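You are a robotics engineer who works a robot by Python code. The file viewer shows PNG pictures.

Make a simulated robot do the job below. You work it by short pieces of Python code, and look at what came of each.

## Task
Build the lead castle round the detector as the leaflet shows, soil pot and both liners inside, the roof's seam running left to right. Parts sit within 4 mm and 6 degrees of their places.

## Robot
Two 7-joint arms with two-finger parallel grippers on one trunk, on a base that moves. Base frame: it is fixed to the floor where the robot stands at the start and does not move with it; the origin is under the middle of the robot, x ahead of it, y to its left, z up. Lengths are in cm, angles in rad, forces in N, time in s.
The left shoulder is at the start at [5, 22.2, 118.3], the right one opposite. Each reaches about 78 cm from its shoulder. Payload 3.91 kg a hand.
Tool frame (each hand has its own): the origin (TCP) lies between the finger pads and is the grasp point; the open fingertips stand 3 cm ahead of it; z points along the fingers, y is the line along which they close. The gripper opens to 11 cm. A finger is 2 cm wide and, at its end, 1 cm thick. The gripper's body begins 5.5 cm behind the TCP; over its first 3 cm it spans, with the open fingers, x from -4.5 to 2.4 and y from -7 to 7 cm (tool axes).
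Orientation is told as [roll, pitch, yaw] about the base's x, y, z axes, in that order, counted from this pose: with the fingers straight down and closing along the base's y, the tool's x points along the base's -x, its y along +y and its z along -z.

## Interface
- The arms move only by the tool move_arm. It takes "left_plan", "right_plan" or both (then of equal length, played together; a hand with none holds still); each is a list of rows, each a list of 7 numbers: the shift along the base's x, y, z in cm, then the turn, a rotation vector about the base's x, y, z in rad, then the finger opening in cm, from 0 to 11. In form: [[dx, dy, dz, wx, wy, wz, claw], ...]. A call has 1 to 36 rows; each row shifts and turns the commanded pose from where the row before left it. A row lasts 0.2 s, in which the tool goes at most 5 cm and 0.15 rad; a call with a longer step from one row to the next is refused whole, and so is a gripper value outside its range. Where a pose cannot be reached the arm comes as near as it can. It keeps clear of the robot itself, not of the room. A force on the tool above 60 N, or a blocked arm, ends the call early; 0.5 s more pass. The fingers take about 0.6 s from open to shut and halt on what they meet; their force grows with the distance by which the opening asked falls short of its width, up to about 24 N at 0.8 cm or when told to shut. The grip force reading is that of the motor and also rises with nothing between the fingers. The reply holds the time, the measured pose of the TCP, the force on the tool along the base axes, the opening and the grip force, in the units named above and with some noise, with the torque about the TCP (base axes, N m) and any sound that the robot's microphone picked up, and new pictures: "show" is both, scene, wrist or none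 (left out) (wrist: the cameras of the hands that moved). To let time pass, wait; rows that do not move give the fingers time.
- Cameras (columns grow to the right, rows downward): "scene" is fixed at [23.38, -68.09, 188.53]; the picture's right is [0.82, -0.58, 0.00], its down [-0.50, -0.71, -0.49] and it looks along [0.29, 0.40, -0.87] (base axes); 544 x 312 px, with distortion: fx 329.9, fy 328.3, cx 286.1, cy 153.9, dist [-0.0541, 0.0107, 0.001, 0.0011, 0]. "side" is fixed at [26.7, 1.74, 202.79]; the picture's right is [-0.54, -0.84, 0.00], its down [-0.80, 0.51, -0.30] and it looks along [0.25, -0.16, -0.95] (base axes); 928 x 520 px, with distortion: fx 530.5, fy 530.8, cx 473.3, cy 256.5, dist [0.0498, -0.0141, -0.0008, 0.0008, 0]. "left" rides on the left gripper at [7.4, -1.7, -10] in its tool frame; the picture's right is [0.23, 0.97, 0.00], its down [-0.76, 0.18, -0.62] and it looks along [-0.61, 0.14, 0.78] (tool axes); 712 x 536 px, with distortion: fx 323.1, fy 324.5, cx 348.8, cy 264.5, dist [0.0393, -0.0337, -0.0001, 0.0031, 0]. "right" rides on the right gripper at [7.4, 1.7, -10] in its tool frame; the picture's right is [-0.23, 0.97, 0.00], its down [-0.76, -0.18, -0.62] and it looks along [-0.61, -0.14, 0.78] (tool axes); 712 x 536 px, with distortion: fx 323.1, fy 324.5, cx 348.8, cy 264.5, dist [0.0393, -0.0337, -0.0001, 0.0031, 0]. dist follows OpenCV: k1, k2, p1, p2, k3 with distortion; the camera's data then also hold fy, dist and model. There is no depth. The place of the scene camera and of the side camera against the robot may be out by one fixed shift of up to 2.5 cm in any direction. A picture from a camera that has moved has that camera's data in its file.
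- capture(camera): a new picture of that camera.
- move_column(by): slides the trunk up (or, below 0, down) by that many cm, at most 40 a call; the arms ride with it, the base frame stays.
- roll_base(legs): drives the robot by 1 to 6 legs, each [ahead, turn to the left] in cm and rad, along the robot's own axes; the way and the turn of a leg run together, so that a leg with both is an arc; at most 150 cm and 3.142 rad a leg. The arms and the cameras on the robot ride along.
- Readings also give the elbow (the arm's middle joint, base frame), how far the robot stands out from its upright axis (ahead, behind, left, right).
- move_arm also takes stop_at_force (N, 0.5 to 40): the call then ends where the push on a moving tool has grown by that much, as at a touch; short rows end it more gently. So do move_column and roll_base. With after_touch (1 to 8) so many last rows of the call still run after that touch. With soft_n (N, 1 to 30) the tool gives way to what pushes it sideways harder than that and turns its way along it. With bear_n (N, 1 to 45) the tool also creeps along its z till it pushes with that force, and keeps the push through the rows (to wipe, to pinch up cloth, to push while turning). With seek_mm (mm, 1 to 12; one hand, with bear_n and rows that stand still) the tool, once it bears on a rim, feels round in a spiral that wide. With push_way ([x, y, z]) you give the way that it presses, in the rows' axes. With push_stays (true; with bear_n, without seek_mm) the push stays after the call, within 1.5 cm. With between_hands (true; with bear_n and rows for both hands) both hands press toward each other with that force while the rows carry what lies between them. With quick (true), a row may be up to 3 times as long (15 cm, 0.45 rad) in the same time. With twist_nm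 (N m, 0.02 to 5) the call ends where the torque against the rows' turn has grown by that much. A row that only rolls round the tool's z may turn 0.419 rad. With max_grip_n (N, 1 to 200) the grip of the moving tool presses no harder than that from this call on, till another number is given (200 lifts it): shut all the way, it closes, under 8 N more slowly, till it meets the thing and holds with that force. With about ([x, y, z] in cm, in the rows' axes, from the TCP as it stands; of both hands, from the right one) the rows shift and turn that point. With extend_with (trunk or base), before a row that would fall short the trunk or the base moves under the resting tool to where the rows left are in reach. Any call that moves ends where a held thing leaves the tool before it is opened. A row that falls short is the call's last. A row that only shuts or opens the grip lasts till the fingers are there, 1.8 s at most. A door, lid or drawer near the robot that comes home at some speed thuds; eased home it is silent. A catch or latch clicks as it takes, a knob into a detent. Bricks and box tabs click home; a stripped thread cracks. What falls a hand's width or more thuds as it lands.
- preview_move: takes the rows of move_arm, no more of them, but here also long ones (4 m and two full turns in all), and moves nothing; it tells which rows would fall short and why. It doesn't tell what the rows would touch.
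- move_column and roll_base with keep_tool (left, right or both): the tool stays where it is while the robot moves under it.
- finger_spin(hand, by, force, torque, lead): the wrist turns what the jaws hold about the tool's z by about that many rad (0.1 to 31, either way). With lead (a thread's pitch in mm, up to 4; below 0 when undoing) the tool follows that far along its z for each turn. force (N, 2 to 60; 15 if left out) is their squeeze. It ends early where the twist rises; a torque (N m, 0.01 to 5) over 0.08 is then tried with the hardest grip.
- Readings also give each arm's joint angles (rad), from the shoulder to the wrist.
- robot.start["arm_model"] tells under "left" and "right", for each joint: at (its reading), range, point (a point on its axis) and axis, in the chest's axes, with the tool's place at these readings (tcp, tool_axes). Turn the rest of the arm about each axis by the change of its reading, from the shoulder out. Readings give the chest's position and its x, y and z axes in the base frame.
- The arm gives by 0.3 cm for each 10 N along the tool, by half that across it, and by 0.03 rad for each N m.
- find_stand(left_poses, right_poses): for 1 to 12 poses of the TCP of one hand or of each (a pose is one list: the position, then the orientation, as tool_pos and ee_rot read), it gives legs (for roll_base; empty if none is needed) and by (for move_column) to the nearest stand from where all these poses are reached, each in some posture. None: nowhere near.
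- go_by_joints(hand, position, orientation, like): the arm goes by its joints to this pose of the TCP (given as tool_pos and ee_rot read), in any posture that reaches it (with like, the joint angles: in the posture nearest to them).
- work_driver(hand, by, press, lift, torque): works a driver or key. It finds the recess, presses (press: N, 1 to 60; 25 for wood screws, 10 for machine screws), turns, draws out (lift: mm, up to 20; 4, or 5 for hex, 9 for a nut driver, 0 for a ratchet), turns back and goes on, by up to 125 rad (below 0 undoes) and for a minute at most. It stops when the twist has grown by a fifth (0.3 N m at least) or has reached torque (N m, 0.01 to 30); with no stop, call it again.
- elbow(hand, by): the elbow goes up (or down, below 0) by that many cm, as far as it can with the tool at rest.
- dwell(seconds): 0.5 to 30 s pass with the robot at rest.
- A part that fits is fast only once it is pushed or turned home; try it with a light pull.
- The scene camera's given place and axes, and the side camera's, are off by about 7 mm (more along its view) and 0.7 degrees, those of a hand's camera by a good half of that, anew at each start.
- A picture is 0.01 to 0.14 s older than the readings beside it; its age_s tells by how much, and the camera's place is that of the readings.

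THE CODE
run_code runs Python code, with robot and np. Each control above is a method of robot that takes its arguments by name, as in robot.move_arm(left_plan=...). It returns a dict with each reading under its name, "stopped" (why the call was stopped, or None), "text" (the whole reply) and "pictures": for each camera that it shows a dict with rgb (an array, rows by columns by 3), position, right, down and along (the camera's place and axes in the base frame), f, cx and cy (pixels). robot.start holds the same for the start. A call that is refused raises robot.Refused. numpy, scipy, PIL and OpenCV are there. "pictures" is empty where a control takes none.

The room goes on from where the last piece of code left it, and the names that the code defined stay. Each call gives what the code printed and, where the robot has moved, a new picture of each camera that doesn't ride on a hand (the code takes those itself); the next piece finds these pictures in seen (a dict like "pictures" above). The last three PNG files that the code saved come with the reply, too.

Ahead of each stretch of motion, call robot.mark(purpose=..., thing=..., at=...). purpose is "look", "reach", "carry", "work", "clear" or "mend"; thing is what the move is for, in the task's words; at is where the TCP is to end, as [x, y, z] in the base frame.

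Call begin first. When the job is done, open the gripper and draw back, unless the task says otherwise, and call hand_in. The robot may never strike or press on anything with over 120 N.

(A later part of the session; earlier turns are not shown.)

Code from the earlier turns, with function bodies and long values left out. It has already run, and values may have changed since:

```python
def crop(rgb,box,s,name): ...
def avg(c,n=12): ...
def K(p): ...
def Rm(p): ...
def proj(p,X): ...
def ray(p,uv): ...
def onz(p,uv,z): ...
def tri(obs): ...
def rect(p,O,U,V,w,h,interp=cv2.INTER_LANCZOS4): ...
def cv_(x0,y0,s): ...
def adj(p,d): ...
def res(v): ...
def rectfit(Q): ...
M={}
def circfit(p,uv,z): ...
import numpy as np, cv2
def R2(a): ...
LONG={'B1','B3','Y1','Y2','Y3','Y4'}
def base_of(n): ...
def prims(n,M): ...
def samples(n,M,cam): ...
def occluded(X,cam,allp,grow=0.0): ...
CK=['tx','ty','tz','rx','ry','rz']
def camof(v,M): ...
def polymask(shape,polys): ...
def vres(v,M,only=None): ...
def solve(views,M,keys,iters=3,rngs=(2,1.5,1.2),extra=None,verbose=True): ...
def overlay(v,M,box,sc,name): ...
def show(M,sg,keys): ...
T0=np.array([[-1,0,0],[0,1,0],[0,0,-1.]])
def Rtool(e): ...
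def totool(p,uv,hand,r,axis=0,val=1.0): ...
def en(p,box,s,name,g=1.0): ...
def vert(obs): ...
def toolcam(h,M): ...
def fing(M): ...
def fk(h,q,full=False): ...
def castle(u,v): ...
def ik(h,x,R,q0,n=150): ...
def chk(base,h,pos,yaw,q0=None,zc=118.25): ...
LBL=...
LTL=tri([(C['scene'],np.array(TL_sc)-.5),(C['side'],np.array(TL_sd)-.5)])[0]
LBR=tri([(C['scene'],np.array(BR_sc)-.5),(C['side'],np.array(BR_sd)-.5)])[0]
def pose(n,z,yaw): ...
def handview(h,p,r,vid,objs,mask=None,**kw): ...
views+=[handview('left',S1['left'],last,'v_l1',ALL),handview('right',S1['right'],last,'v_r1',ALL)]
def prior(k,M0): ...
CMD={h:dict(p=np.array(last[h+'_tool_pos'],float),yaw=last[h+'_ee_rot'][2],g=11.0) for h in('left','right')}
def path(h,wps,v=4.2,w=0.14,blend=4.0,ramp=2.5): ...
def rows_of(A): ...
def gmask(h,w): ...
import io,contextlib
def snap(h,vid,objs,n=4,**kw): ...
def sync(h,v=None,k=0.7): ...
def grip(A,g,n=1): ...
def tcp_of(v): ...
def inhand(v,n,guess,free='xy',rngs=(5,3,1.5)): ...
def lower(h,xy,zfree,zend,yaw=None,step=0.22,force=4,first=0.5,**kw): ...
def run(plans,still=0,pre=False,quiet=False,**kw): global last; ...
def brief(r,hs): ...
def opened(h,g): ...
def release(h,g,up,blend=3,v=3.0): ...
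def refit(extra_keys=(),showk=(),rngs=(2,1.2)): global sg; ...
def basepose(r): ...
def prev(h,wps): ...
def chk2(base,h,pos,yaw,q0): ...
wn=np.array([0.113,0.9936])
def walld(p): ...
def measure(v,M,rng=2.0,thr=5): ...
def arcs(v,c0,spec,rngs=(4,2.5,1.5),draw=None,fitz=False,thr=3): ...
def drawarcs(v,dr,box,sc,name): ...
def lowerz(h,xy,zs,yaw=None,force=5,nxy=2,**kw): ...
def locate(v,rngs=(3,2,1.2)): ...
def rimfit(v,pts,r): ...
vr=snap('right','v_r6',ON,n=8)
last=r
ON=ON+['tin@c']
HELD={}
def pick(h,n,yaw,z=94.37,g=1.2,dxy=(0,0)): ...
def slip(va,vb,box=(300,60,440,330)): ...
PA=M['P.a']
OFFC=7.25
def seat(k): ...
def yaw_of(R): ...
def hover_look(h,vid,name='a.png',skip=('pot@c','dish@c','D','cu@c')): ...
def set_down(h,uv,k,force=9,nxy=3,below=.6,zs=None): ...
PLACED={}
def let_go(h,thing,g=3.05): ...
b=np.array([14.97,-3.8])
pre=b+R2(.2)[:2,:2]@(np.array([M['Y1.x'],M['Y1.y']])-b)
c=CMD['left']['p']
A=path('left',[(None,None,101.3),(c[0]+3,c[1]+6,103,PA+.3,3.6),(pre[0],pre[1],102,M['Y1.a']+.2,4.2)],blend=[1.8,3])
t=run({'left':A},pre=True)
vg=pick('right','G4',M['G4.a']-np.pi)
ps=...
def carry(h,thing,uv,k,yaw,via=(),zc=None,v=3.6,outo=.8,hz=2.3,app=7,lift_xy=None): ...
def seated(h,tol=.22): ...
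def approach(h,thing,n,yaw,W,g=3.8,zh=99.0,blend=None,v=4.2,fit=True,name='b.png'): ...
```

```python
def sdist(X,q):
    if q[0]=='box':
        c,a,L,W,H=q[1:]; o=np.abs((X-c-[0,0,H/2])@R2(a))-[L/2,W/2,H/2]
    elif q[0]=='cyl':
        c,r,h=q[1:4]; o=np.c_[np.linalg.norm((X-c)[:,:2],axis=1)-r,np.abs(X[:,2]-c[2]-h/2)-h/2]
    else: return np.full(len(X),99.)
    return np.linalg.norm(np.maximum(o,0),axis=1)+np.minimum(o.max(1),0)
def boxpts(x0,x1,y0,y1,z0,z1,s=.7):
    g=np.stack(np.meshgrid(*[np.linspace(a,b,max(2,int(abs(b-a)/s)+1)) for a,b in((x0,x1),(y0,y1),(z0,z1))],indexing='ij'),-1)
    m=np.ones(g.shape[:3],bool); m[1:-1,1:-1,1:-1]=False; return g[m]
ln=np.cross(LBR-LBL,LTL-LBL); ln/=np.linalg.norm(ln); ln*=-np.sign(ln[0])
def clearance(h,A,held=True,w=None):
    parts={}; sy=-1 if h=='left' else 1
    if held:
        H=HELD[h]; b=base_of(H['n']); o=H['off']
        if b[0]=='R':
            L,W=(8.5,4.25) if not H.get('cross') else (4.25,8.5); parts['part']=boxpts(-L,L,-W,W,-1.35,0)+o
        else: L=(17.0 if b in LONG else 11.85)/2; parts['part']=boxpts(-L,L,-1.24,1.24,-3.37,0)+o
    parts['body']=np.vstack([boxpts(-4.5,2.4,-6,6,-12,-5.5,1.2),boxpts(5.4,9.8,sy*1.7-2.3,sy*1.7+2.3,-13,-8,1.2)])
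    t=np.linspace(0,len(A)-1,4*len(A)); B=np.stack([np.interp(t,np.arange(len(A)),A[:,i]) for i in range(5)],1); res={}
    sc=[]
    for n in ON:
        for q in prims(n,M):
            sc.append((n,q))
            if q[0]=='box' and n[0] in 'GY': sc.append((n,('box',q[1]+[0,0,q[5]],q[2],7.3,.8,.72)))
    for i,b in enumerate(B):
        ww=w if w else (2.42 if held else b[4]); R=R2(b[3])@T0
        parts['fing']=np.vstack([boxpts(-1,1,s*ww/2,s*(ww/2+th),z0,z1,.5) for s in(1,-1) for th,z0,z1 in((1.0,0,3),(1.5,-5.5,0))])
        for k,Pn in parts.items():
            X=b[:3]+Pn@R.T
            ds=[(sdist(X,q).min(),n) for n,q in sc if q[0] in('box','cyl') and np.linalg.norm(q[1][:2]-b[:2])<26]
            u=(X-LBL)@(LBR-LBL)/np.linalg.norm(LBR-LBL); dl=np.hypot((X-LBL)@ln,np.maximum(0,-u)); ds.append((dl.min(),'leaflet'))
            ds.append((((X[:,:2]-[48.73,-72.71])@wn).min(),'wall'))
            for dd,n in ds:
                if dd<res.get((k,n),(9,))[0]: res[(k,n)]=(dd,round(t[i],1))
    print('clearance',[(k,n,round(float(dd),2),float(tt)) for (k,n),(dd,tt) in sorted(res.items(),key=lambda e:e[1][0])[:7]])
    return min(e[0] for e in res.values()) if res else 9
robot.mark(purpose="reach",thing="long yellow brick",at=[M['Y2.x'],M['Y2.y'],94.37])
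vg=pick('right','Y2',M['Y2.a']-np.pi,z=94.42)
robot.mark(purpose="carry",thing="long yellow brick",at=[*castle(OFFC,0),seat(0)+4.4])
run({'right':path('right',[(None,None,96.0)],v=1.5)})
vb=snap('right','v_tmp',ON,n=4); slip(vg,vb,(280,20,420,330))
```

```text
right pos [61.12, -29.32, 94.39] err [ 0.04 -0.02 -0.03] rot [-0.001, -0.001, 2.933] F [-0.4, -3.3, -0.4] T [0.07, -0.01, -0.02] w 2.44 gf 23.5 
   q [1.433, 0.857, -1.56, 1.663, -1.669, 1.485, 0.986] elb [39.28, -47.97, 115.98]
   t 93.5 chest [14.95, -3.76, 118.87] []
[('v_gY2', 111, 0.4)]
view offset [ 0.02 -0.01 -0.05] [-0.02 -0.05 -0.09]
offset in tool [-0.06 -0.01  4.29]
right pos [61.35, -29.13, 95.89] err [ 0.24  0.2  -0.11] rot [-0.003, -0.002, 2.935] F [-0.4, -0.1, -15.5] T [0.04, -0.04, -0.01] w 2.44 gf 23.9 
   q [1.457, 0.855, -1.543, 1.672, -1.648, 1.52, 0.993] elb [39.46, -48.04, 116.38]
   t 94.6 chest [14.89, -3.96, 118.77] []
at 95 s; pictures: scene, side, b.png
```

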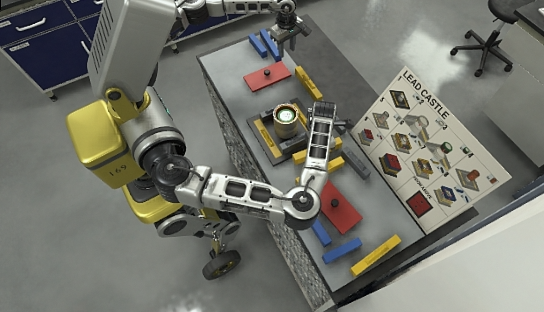

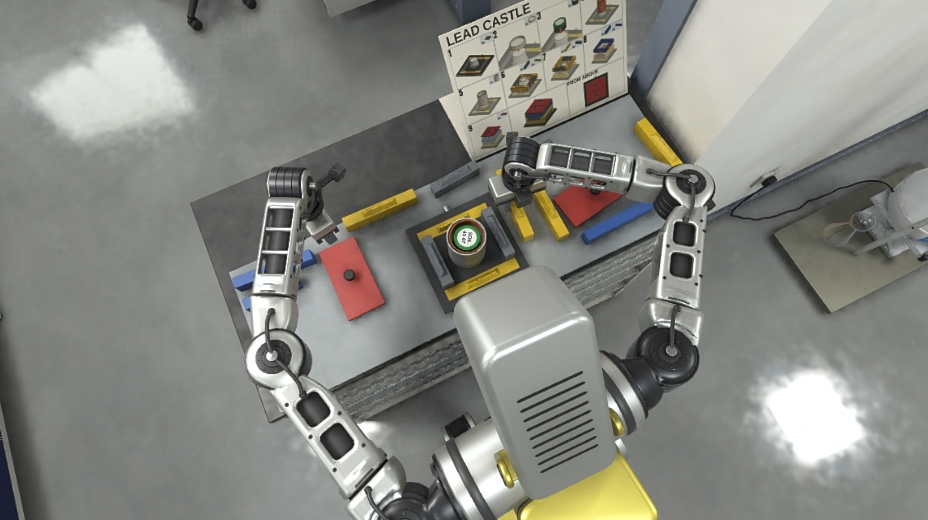

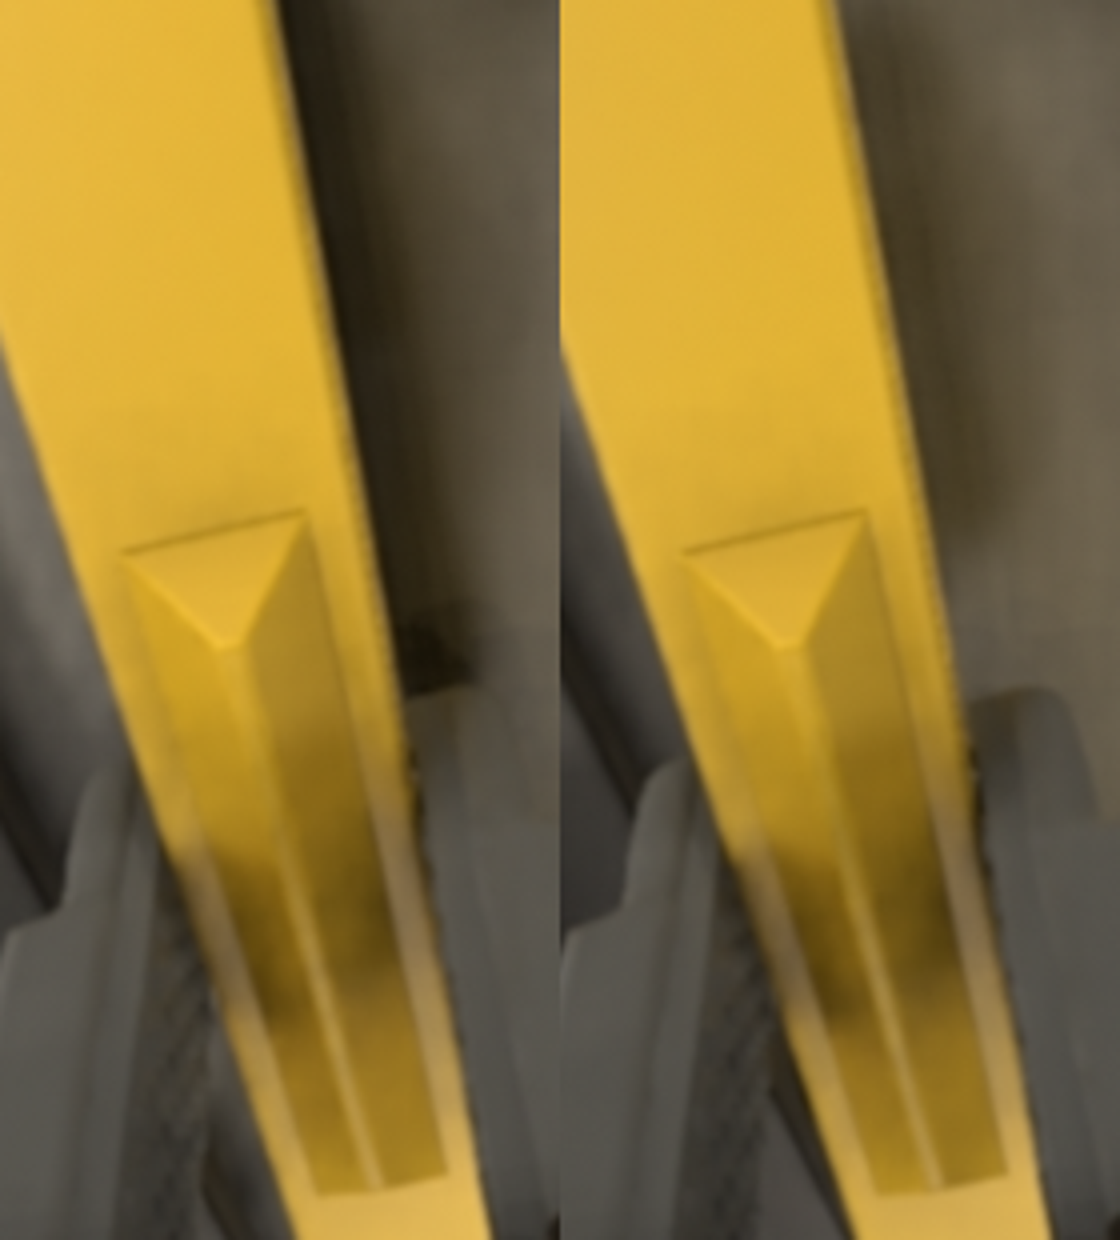

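```python
def carry(h,thing,uv,k,yaw,via=(),zc=None,v=3.6,w=.13,outo=.9,hz=2.3,app=7,minc=.45,mark=True,b0=None):
    H=HELD[h]; u=np.array(uv,float); un=u/np.linalg.norm(u); zs_=seat(k)+H['off'][2]
    zc=zc or max(100.3,zs_+hz+1.6); hv=castle(*(u+un*outo)); ap=castle(*(u+un*(outo+app)))
    W=[(None,None,zc)]+list(via)+([(ap[0],ap[1],zc,yaw)] if app else [])+[(hv[0],hv[1],max(zs_+hz+1.2,zc-.5),yaw),(hv[0],hv[1],zs_+hz,yaw)]
    A=path(h,W,blend=[b0 or min(3,(zc-CMD[h]['p'][2])*.4)]+[3]*(len(W)-3)+[1],v=v,w=w)
    c=clearance(h,A[1:]); t=run({h:A},pre=True); assert 'every row' in t and c>minc
    if mark: robot.mark(purpose="carry",thing=thing,at=[*castle(*uv),zs_])
    run({h:A}); v_=hover_look(h,'v_h'+H['n']); slip(H['vg'],v_,(280,20,420,330)); return v_
sync('right')
v=carry('right','long yellow brick',(OFFC,0),0,PA-np.pi/2,via=[(67.5,-23,101,PA-np.pi/2-.45)],zc=101,app=0,mark=False)
```

```text
clearance [('part', 'G4@c', 1.04, 15.0), ('part', 'G1@c', 1.04, 15.0), ('fing', 'tin@c', 1.3, 15.0), ('part', 'G3', 1.33, 0.0), ('part', 'P', 1.85, 0.0), ('fing', 'cu@c', 1.9, 15.0), ('fing', 'dish@c', 2.4, 16.0)]
17 rows: every row is in reach
right pos [66.32, -16.01, 97.94] err [-0.02 -0.06  0.06] rot [-0.005, 0.002, -1.689] F [-0.1, 0.5, -16.3] T [-0.02, 0.01, -0.01] w 2.44 gf 23.5 
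   q [1.515, 0.421, -1.548, 1.358, -1.618, 1.56, -0.548] elb [46.52, -37.47, 117.52]
   t 99.0 chest [15.12, -3.89, 118.8] []
[('v_hY2', 100, 0.49)]
view offset [ 0.03 -0.07 -0.04] [ 0.02 -0.02  0.06]
tcp [ 66.25 -16.06  97.92] part in castle frame [ 8.04 -0.17  2.34] yaw rel -0.36 tilt [-0.  0.]
at 99 s; pictures: scene, side, a.png, b.png
```

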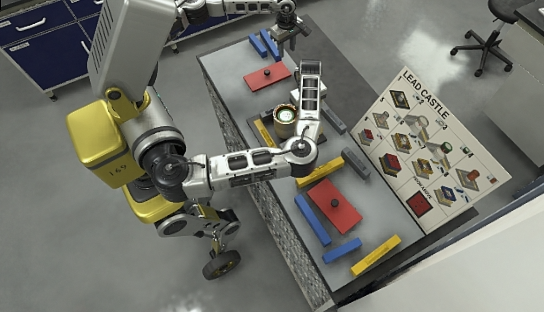

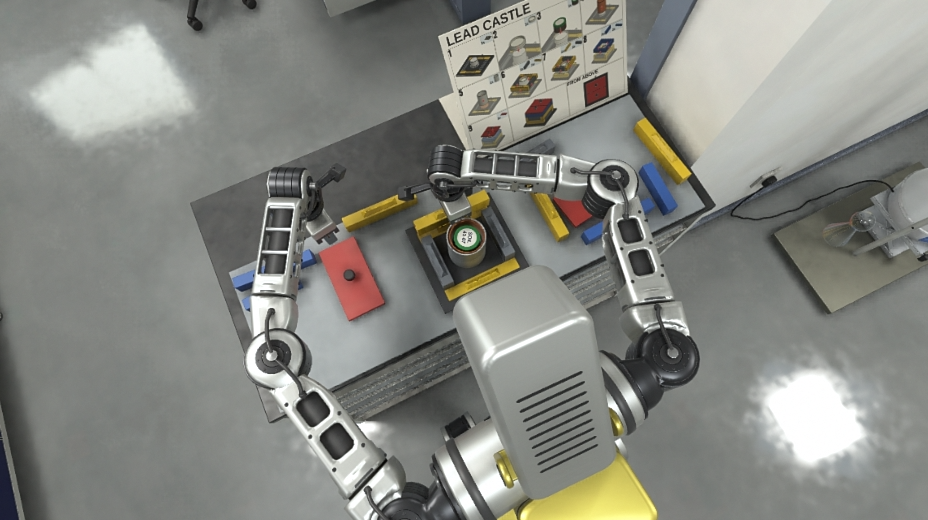

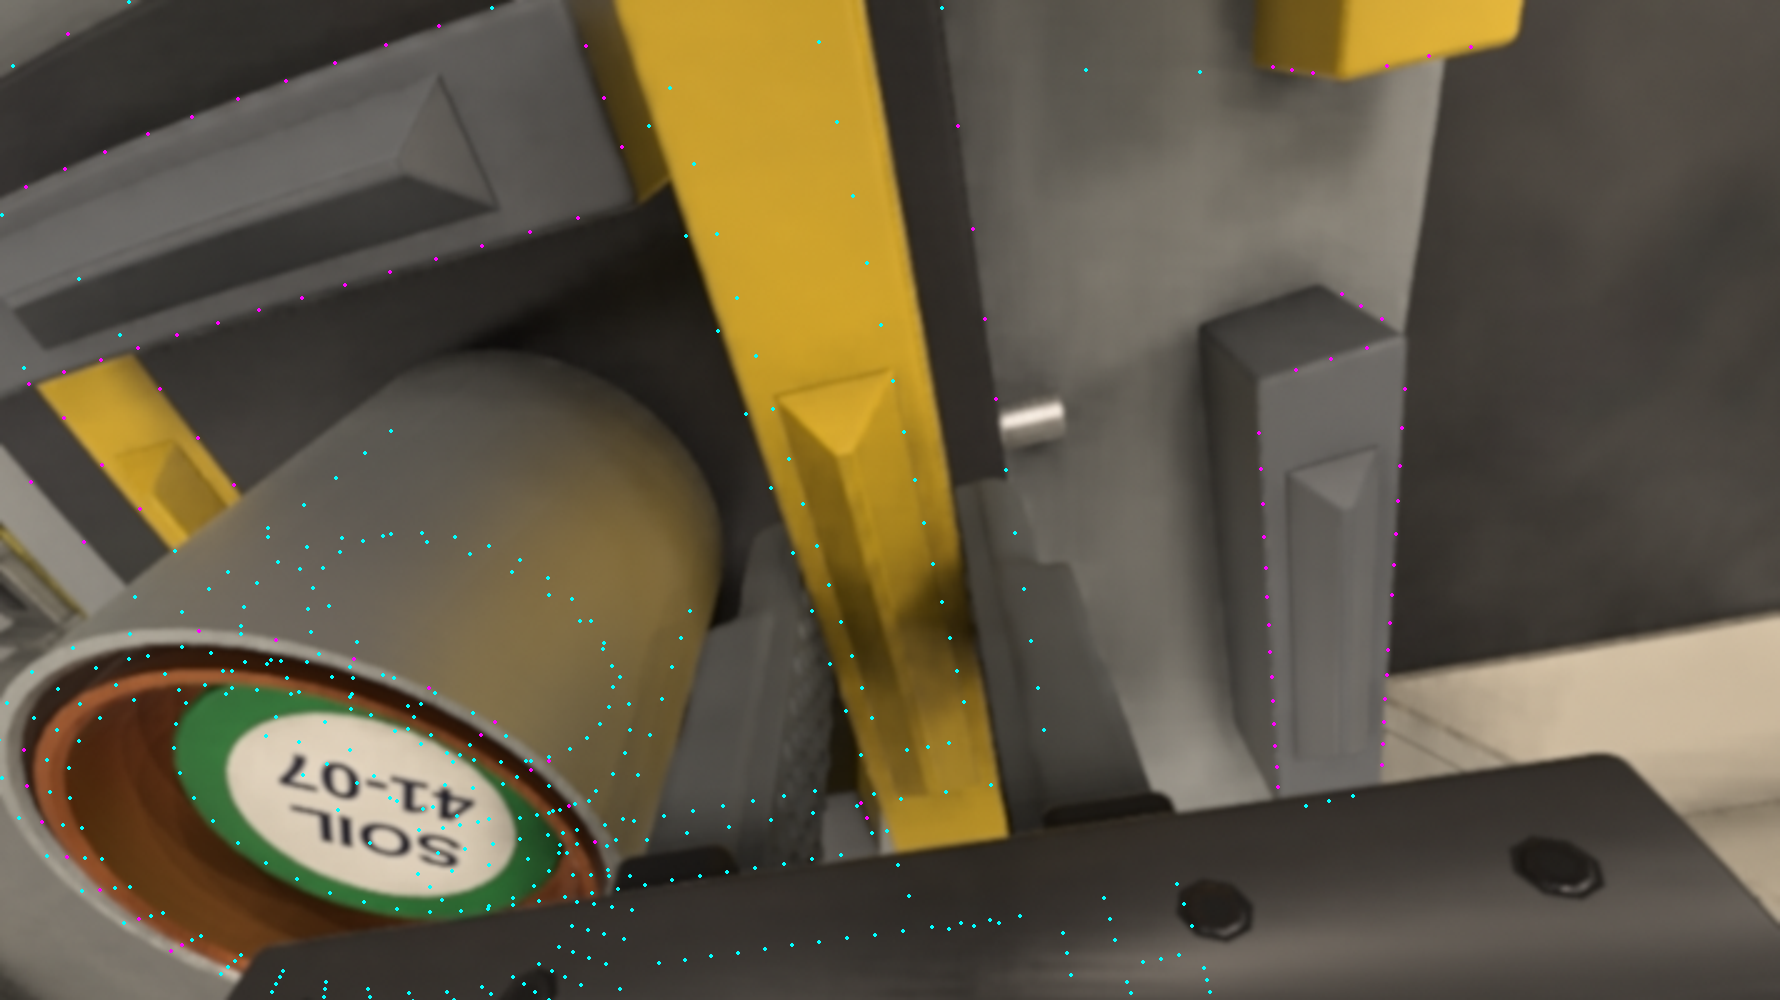

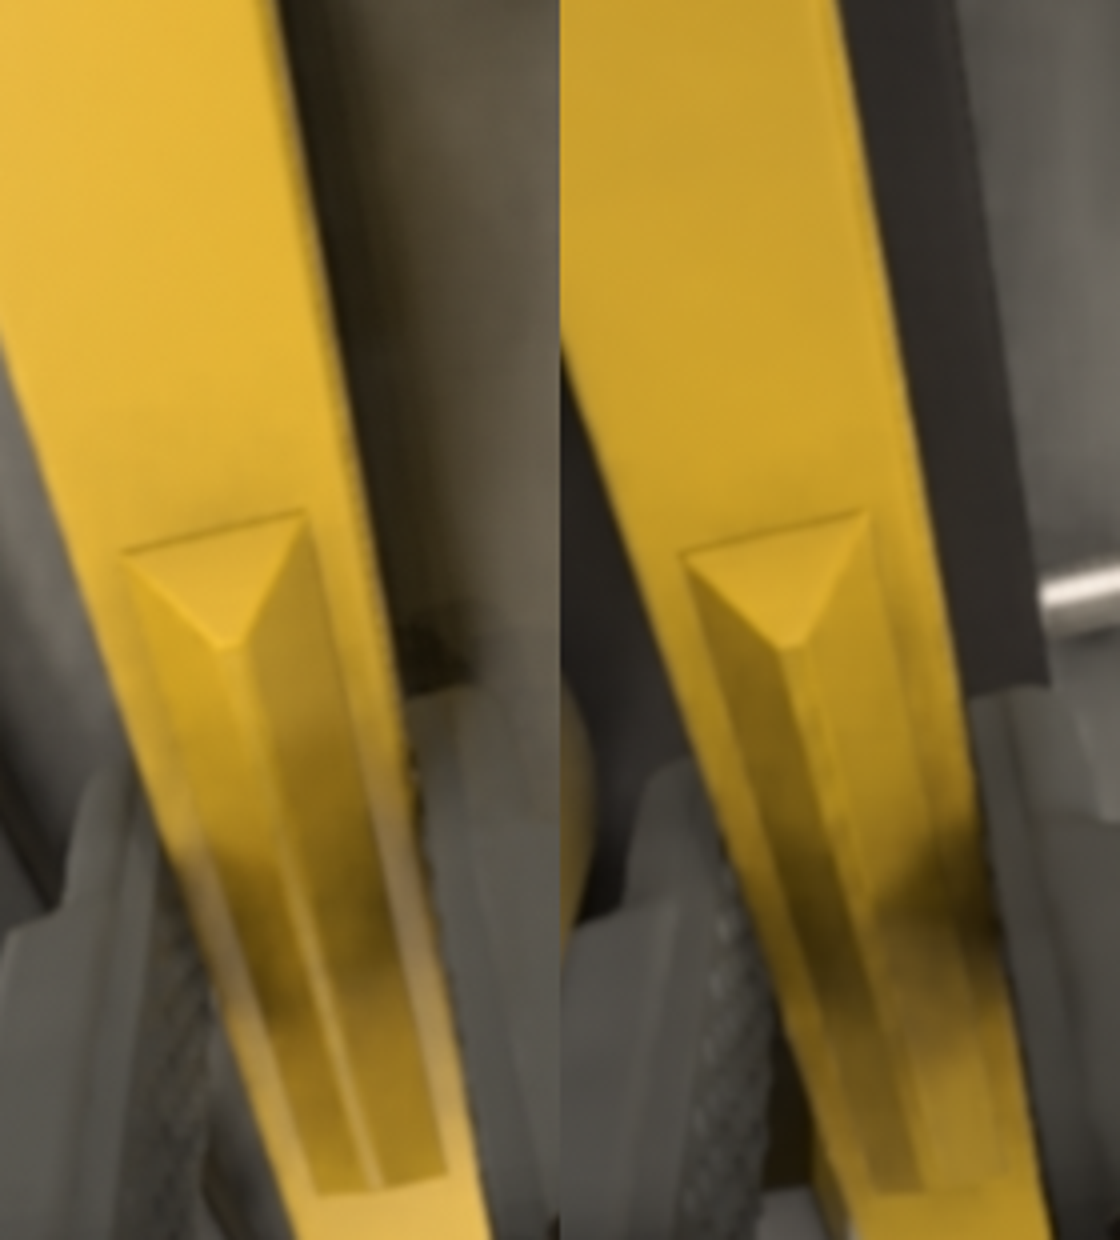

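```python
def approach(h,thing,n,yaw,W,g=3.8,zh=99.0,blend=None,v=4.2,name='b.png',minc=.15,zg=94.37):
    W=list(W)+[(M[n+'.x'],M[n+'.y'],zh,yaw,g)]
    A=path(h,W,blend=blend or [1.5]+[3]*(len(W)-2),v=v)
    c=clearance(h,A,held=False); t=run({h:A},pre=True); assert 'every row' in t and c>minc
    robot.mark(purpose="reach",thing=thing,at=[M[n+'.x'],M[n+'.y'],zg])
    run({h:A}); return remeasure(h,n,name)
def remeasure(h,n,name='b.png'):
    v_=snap(h,'v_a'+n,ON,n=4 if h=='left' else 8); v_['skip']=[m for m in ON if '@' in m]; views.append(v_)
    ks=[n+'.'+k for k in 'xya']+[v_['id']+'.'+k for k in CK]; old=np.array([M[k] for k in ks[:3]])
    sg=solve([u for u in views if n in u['objs']],M,ks,rngs=(2,1.2),verbose=False); show(M,sg,ks); print('moved by',np.array([M[k] for k in ks[:3]])-old)
    p,R=tcp_of(v_); y=yaw_of(R); CMD[h]['yaw']=y+2*np.pi*np.round((CMD[h]['yaw']-y)/(2*np.pi)); CMD[h]['p']=p.copy()
    overlay(v_,M,(0,0,712,400),2.0,name); return v_
v=set_down('right',(OFFC+.02,0),0,force=12); seated('right')
let_go('right','long yellow brick')
va=approach('right','long yellow brick','Y3',M['Y3.a']-np.pi,[(None,None,101.2),(65.5,-24,101.5,PA-np.pi/2-.5,3.4)],g=3.5,zh=99.6,blend=[1.2,3],minc=.05)
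```

```text
right pos [65.42, -15.77, 95.75] err [-0.06  0.03  0.  ] rot [0.0, 0.0, -1.682] F [0.3, -0.5, -11.8] T [0.05, -0.07, -0.02] w 2.44 gf 24.5 
   q [1.478, 0.428, -1.566, 1.391, -1.648, 1.524, -0.529] elb [46.95, -37.31, 116.36]
   t 101.8 chest [15.08, -3.89, 118.79] []
   stopped: stopped in row 10 (right hand): the force on  of 10
[('v_sY2', 78, 0.33)]
view offset [ 0.04 -0.03 -0.02] [0.04 0.02 0.06]
part in castle frame, height over its seat [7.26 0.02 0.16] yaw rel 0.17
clearance [('fing', 'tin@c', 0.19, 0.0), ('fing', 'Y2@c', 0.25, 0.0), ('body', 'tin@c', 0.78, 0.0), ('fing', 'cu@c', 0.79, 0.0), ('body', 'cu@c', 0.83, 0.0), ('fing', 'dish@c', 1.07, 0.0), ('fing', 'P', 1.46, 0.0)]
15 rows: every row is in reach
right pos [57.59, -35.22, 99.47] err [-0.02  0.04 -0.13] rot [0.001, 0.007, 3.03] F [-0.7, 0.6, 0.0] T [0.01, -0.01, 0.0] w 3.45 gf 0.0 
   q [1.489, 1.08, -1.48, 1.81, -1.609, 1.595, 0.806] elb [34.14, -52.11, 117.6]
   t 106.4 chest [14.86, -3.91, 118.9] []
Y3.x 57.62±0.01; Y3.y -35.27±0.01; Y3.a -6.56±0.08; v_aY3.tx 0.06±0.02; v_aY3.ty 0.07±0.02; v_aY3.tz -0.01±0.02; v_aY3.rx -0.06±0.05; v_aY3.ry 0.00±0.06; v_aY3.rz -0.10±0.04
moved by [ 0.01 -0.    0.  ]
at 106 s; pictures: scene, side, a.png, b.png
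```

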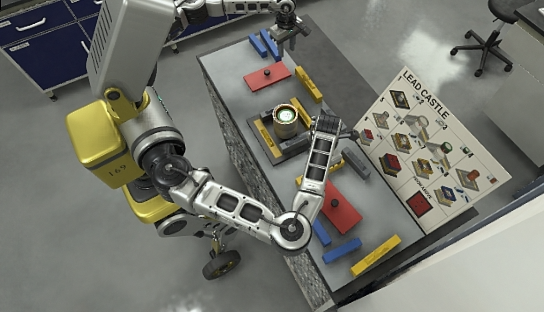

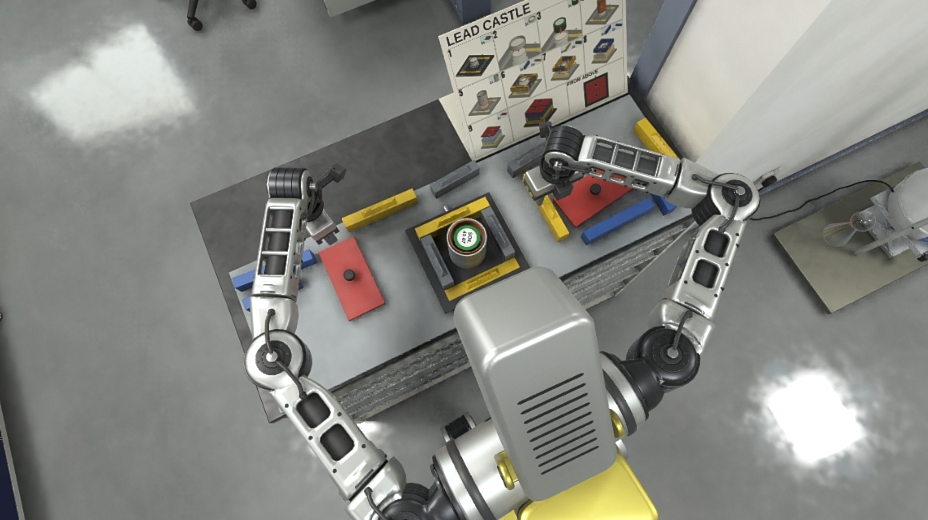

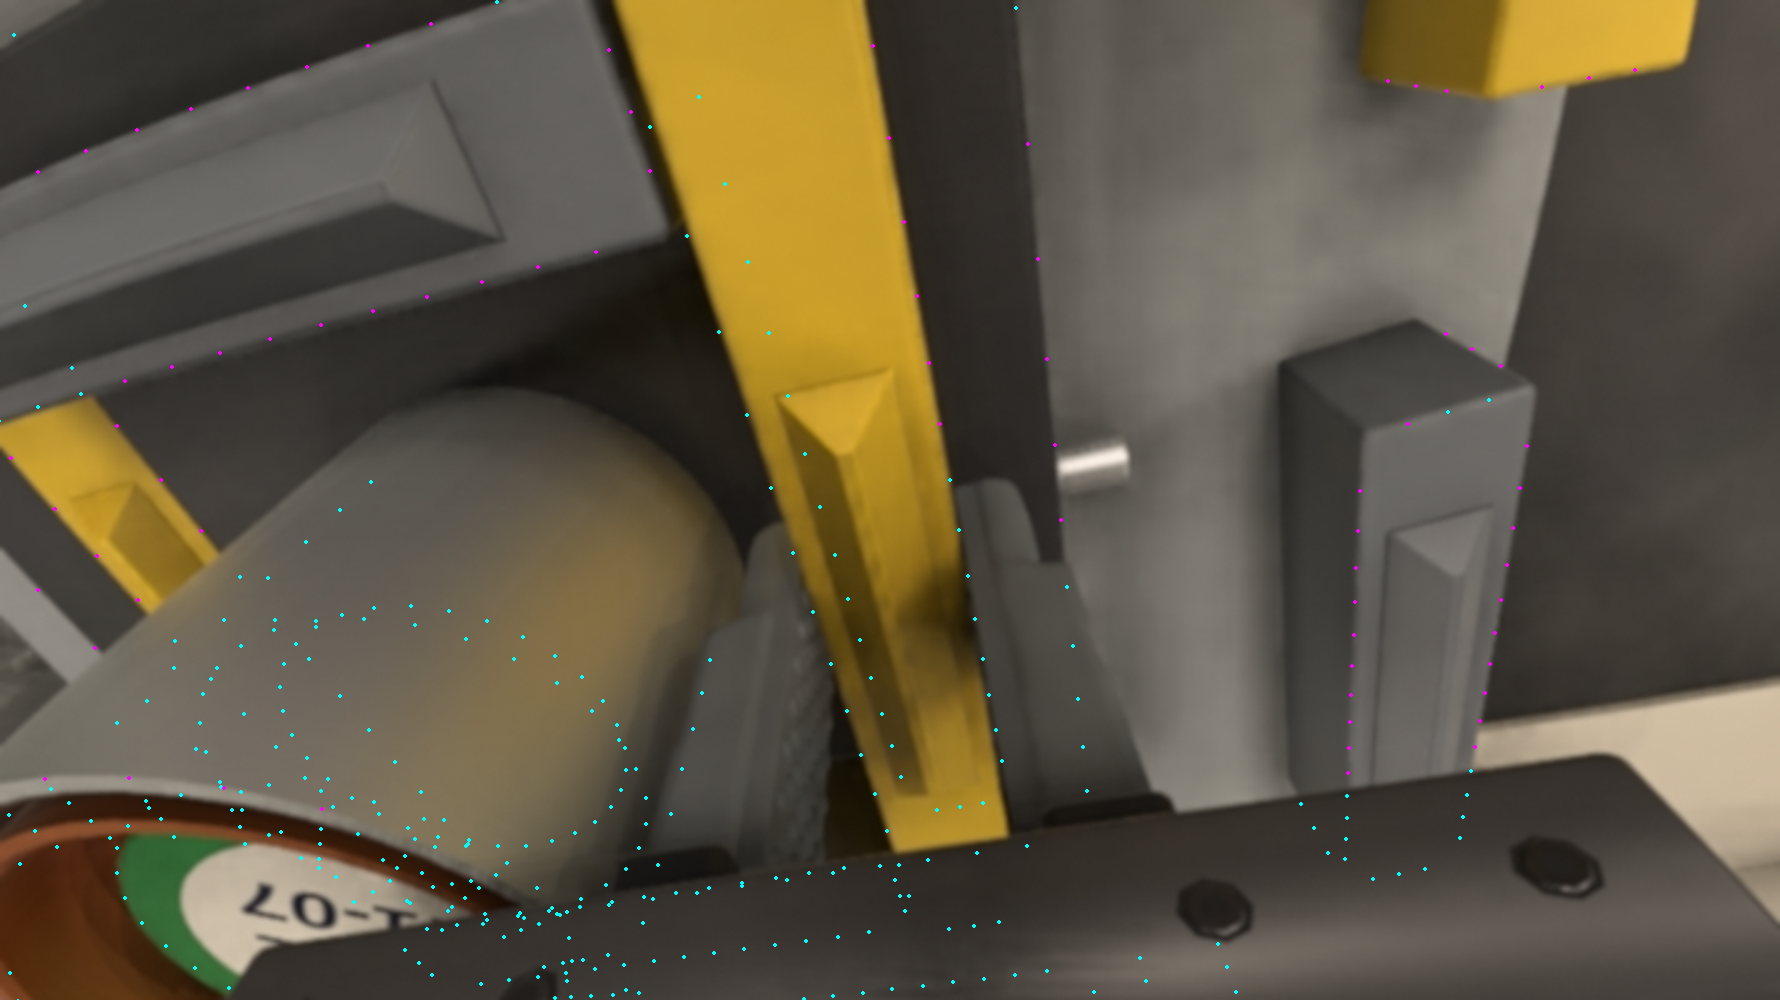

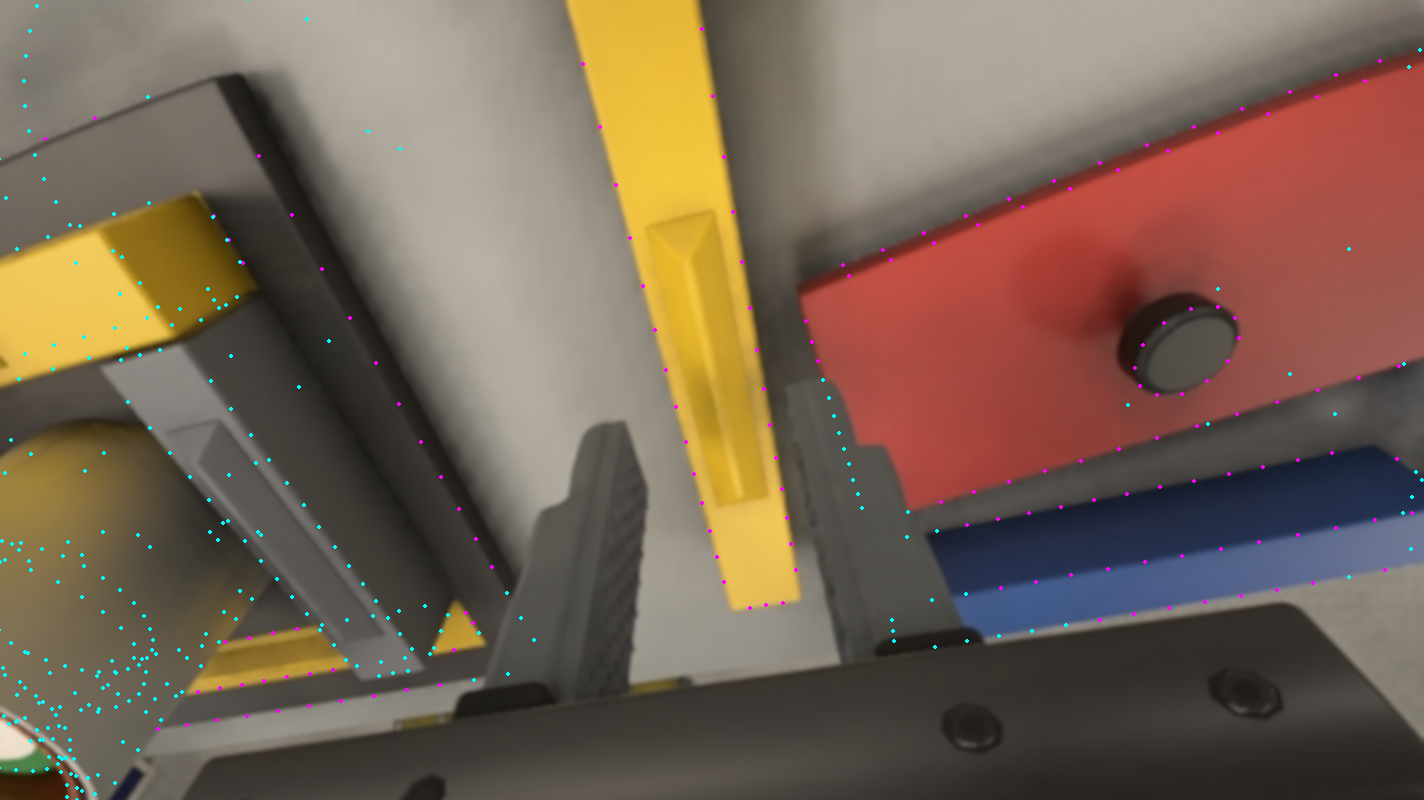

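```python
vg=pick('right','Y3',M['Y3.a']-np.pi,z=94.58)
assert 2.3<last['right_grip_width']<2.55
v=carry('right','long yellow brick',(-OFFC,0),0,PA-np.pi/2,via=[(51,-29,101.2,PA-np.pi/2-.8),(49.0,-19.5,101.2,PA-np.pi/2-.08)],zc=101.2,app=0,b0=2)
```

```text
right pos [57.8, -35.36, 94.48] err [ 0.18 -0.09 -0.1 ] rot [0.004, 0.002, 3.024] F [0.8, -2.0, -0.3] T [0.03, 0.01, 0.0] w 2.43 gf 23.9 
   q [1.419, 1.068, -1.555, 1.784, -1.672, 1.471, 0.806] elb [34.15, -51.43, 116.55]
   t 108.5 chest [14.86, -3.93, 118.95] []
[('v_gY3', 76, 0.19)]
view offset [-0.03  0.05  0.01] [-0.    0.06 -0.07]
offset in tool [-0.13  0.01  4.5 ]
clearance [('part', 'tin@c', -0.27, 10.7), ('part', 'cu@c', 0.17, 10.7), ('part', 'dish@c', 0.63, 10.7), ('part', 'G1@c', 1.05, 15.3), ('part', 'G4@c', 1.05, 15.3), ('part', 'pot@c', 1.05, 10.7), ('part', 'R2', 1.32, 0.0)]
17 rows: every row is in reach
Traceback (most recent call last):
  File "code54", line 4, in <module>
    v=carry('right','long yellow brick',(-OFFC,0),0,PA-np.pi/2,via=[(51,-29,101.2,PA-np.pi/2-.8),(49.0,-19.5,101.2,PA-np.pi/2-.08)],zc=101.2,app=0,b0=2)
  File "code52", line 7, in carry
    c=clearance(h,A[1:]); t=run({h:A},pre=True); assert 'every row' in t and c>minc
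                                                        ^^^^^^^^^^^^^^^^^^^^^^^^^^^
AssertionError
at 109 s; pictures: scene, side
```

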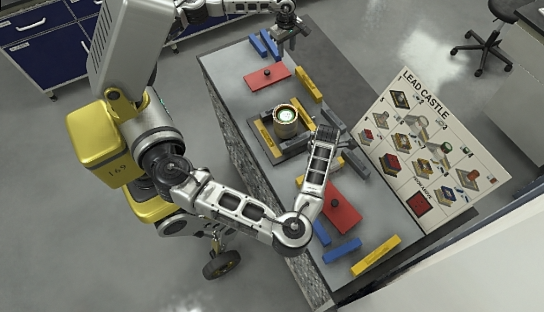

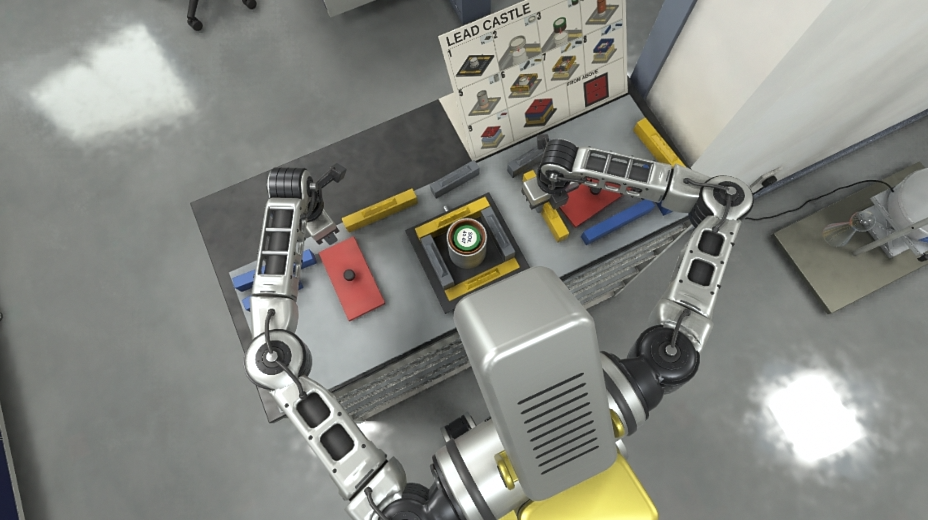

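```python
v=carry('right','long yellow brick',(-OFFC,0),0,PA-np.pi/2,via=[(51,-31,101.2,PA-np.pi/2-.5),(48.7,-23.5,101.2,PA-np.pi/2)],zc=101.2,app=0,b0=2,minc=.8)
```

```text
clearance [('part', 'G1@c', 1.05, 17.0), ('part', 'G4@c', 1.05, 17.0), ('fing', 'R2', 1.31, 0.0), ('part', 'R2', 1.32, 0.0), ('fing', 'tin@c', 1.44, 17.0), ('part', 'G3', 1.75, 0.0), ('fing', 'cu@c', 1.91, 17.0)]
19 rows: every row is in reach
right pos [50.23, -13.99, 98.05] err [ 0.09  0.15 -0.03] rot [-0.003, 0.003, -1.687] F [0.0, -0.1, -14.8] T [0.03, -0.01, 0.02] w 2.43 gf 23.8 
   q [1.499, 0.606, -1.529, 2.072, -1.62, 1.595, -0.024] elb [44.25, -42.25, 116.55]
   t 112.8 chest [14.91, -3.85, 118.09] []
[('v_hY3', 19, 0.19)]
view offset [ 0.01 -0.01 -0.01] [0.01 0.   0.  ]
tcp [ 50.27 -14.02  98.07] part in castle frame [-8.05  0.03  2.29] yaw rel -0.14 tilt [-0.  0.]
at 113 s; pictures: scene, side, a.png, b.png
```

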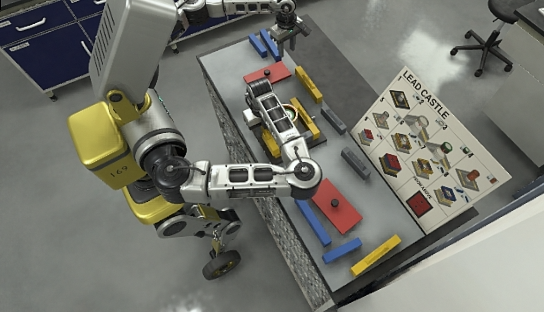

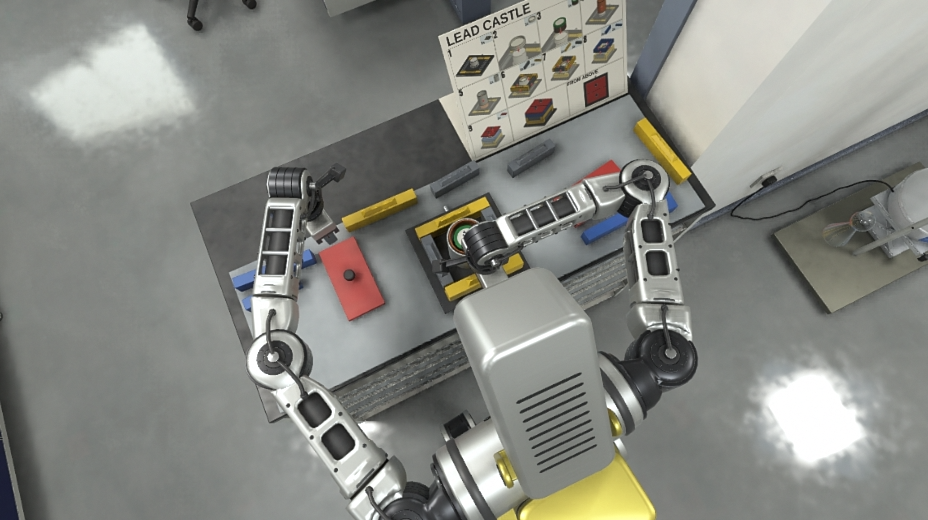

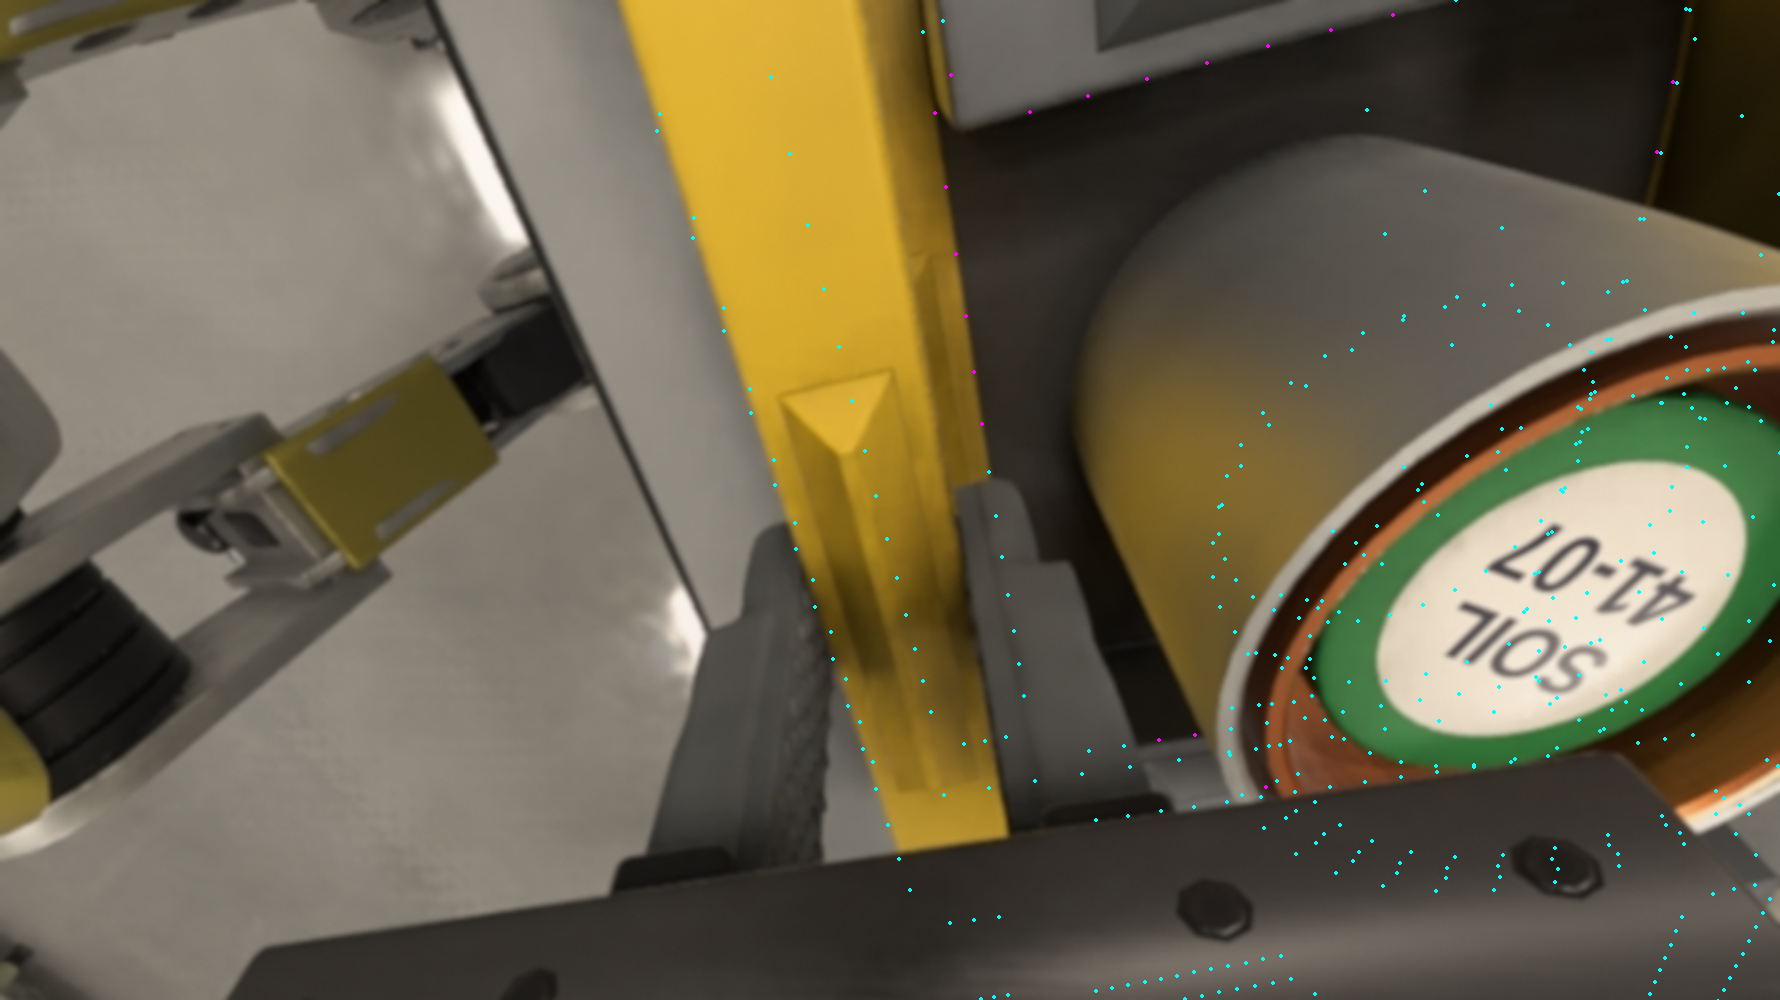

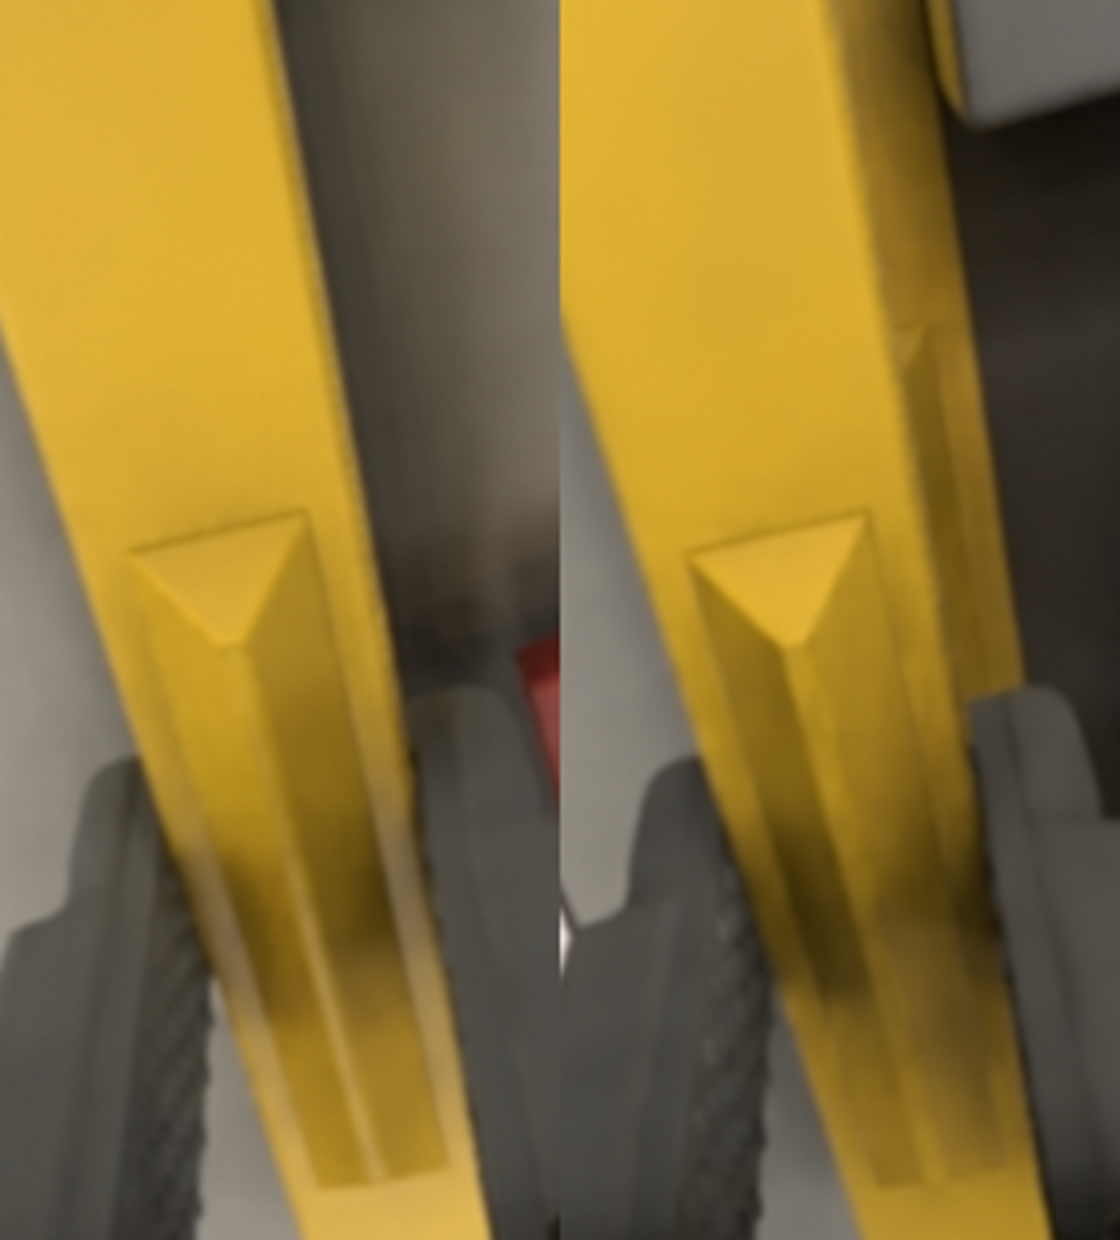

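```python
v=set_down('right',(-OFFC-.02,0),0,force=12); seated('right')
let_go('right','long yellow brick')
va=approach('right','short grey brick','G3',M['G3.a']-np.pi,[(None,None,101.3),(51.5,-24,101.8,None,3.5),(M['G3.x']-1.5,M['G3.y']+1,101.5,M['G3.a']-np.pi,3.8)],g=3.8,zh=99.6,blend=[1.2,3,2],minc=.05)
with contextlib.redirect_stdout(io.StringIO()): ps=avg('side',3)
en(ps,(400,185,540,315),7,'c.png')
```

```text
right pos [50.95, -14.23, 95.87] err [-0.07 -0.12  0.  ] rot [0.001, 0.006, -1.684] F [1.3, 2.2, -14.6] T [0.05, -0.03, 0.03] w 2.43 gf 23.8 
   q [1.459, 0.609, -1.559, 2.047, -1.679, 1.56, -0.054] elb [44.12, -42.46, 115.36]
   t 115.4 chest [14.91, -3.82, 118.09] []
   stopped: stopped in row 10 (right hand): the force on  of 10
[('v_sY3', 21, 0.14)]
view offset [ 0.03 -0.   -0.02] [ 0.   -0.01  0.02]
part in castle frame, height over its seat [-7.36 -0.06  0.15] yaw rel 0.08
clearance [('fing', 'Y3@c', 0.16, 0.0), ('fing', 'tin@c', 0.22, 2.4), ('fing', 'cu@c', 0.69, 2.4), ('body', 'tin@c', 0.97, 0.0), ('body', 'cu@c', 1.02, 0.0), ('fing', 'dish@c', 1.32, 0.0), ('fing', 'P', 1.65, 0.0)]
12 rows: every row is in reach
right pos [68.81, -39.61, 99.65] err [-0.35 -0.28  0.05] rot [-0.004, 0.003, -1.557] F [-0.6, -0.5, -0.3] T [-0.03, 0.01, 0.02] w 3.79 gf 0.1 
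   q [1.52, 0.789, -1.466, 1.14, -1.627, 1.621, -1.269] elb [40.97, -46.23, 117.39]
   t 119.2 chest [14.94, -3.85, 118.35] []
G3.x 69.15±0.01; G3.y -39.33±0.02; G3.a 90.84±0.17; v_aG3.tx 0.02±0.02; v_aG3.ty 0.07±0.03; v_aG3.tz 0.02±0.03; v_aG3.rx 0.03±0.06; v_aG3.ry -0.00±0.06; v_aG3.rz -0.01±0.06
moved by [-0.01 -0.01  0.  ]
at 119 s; pictures: scene, side, a.png, b.png, c.png
```

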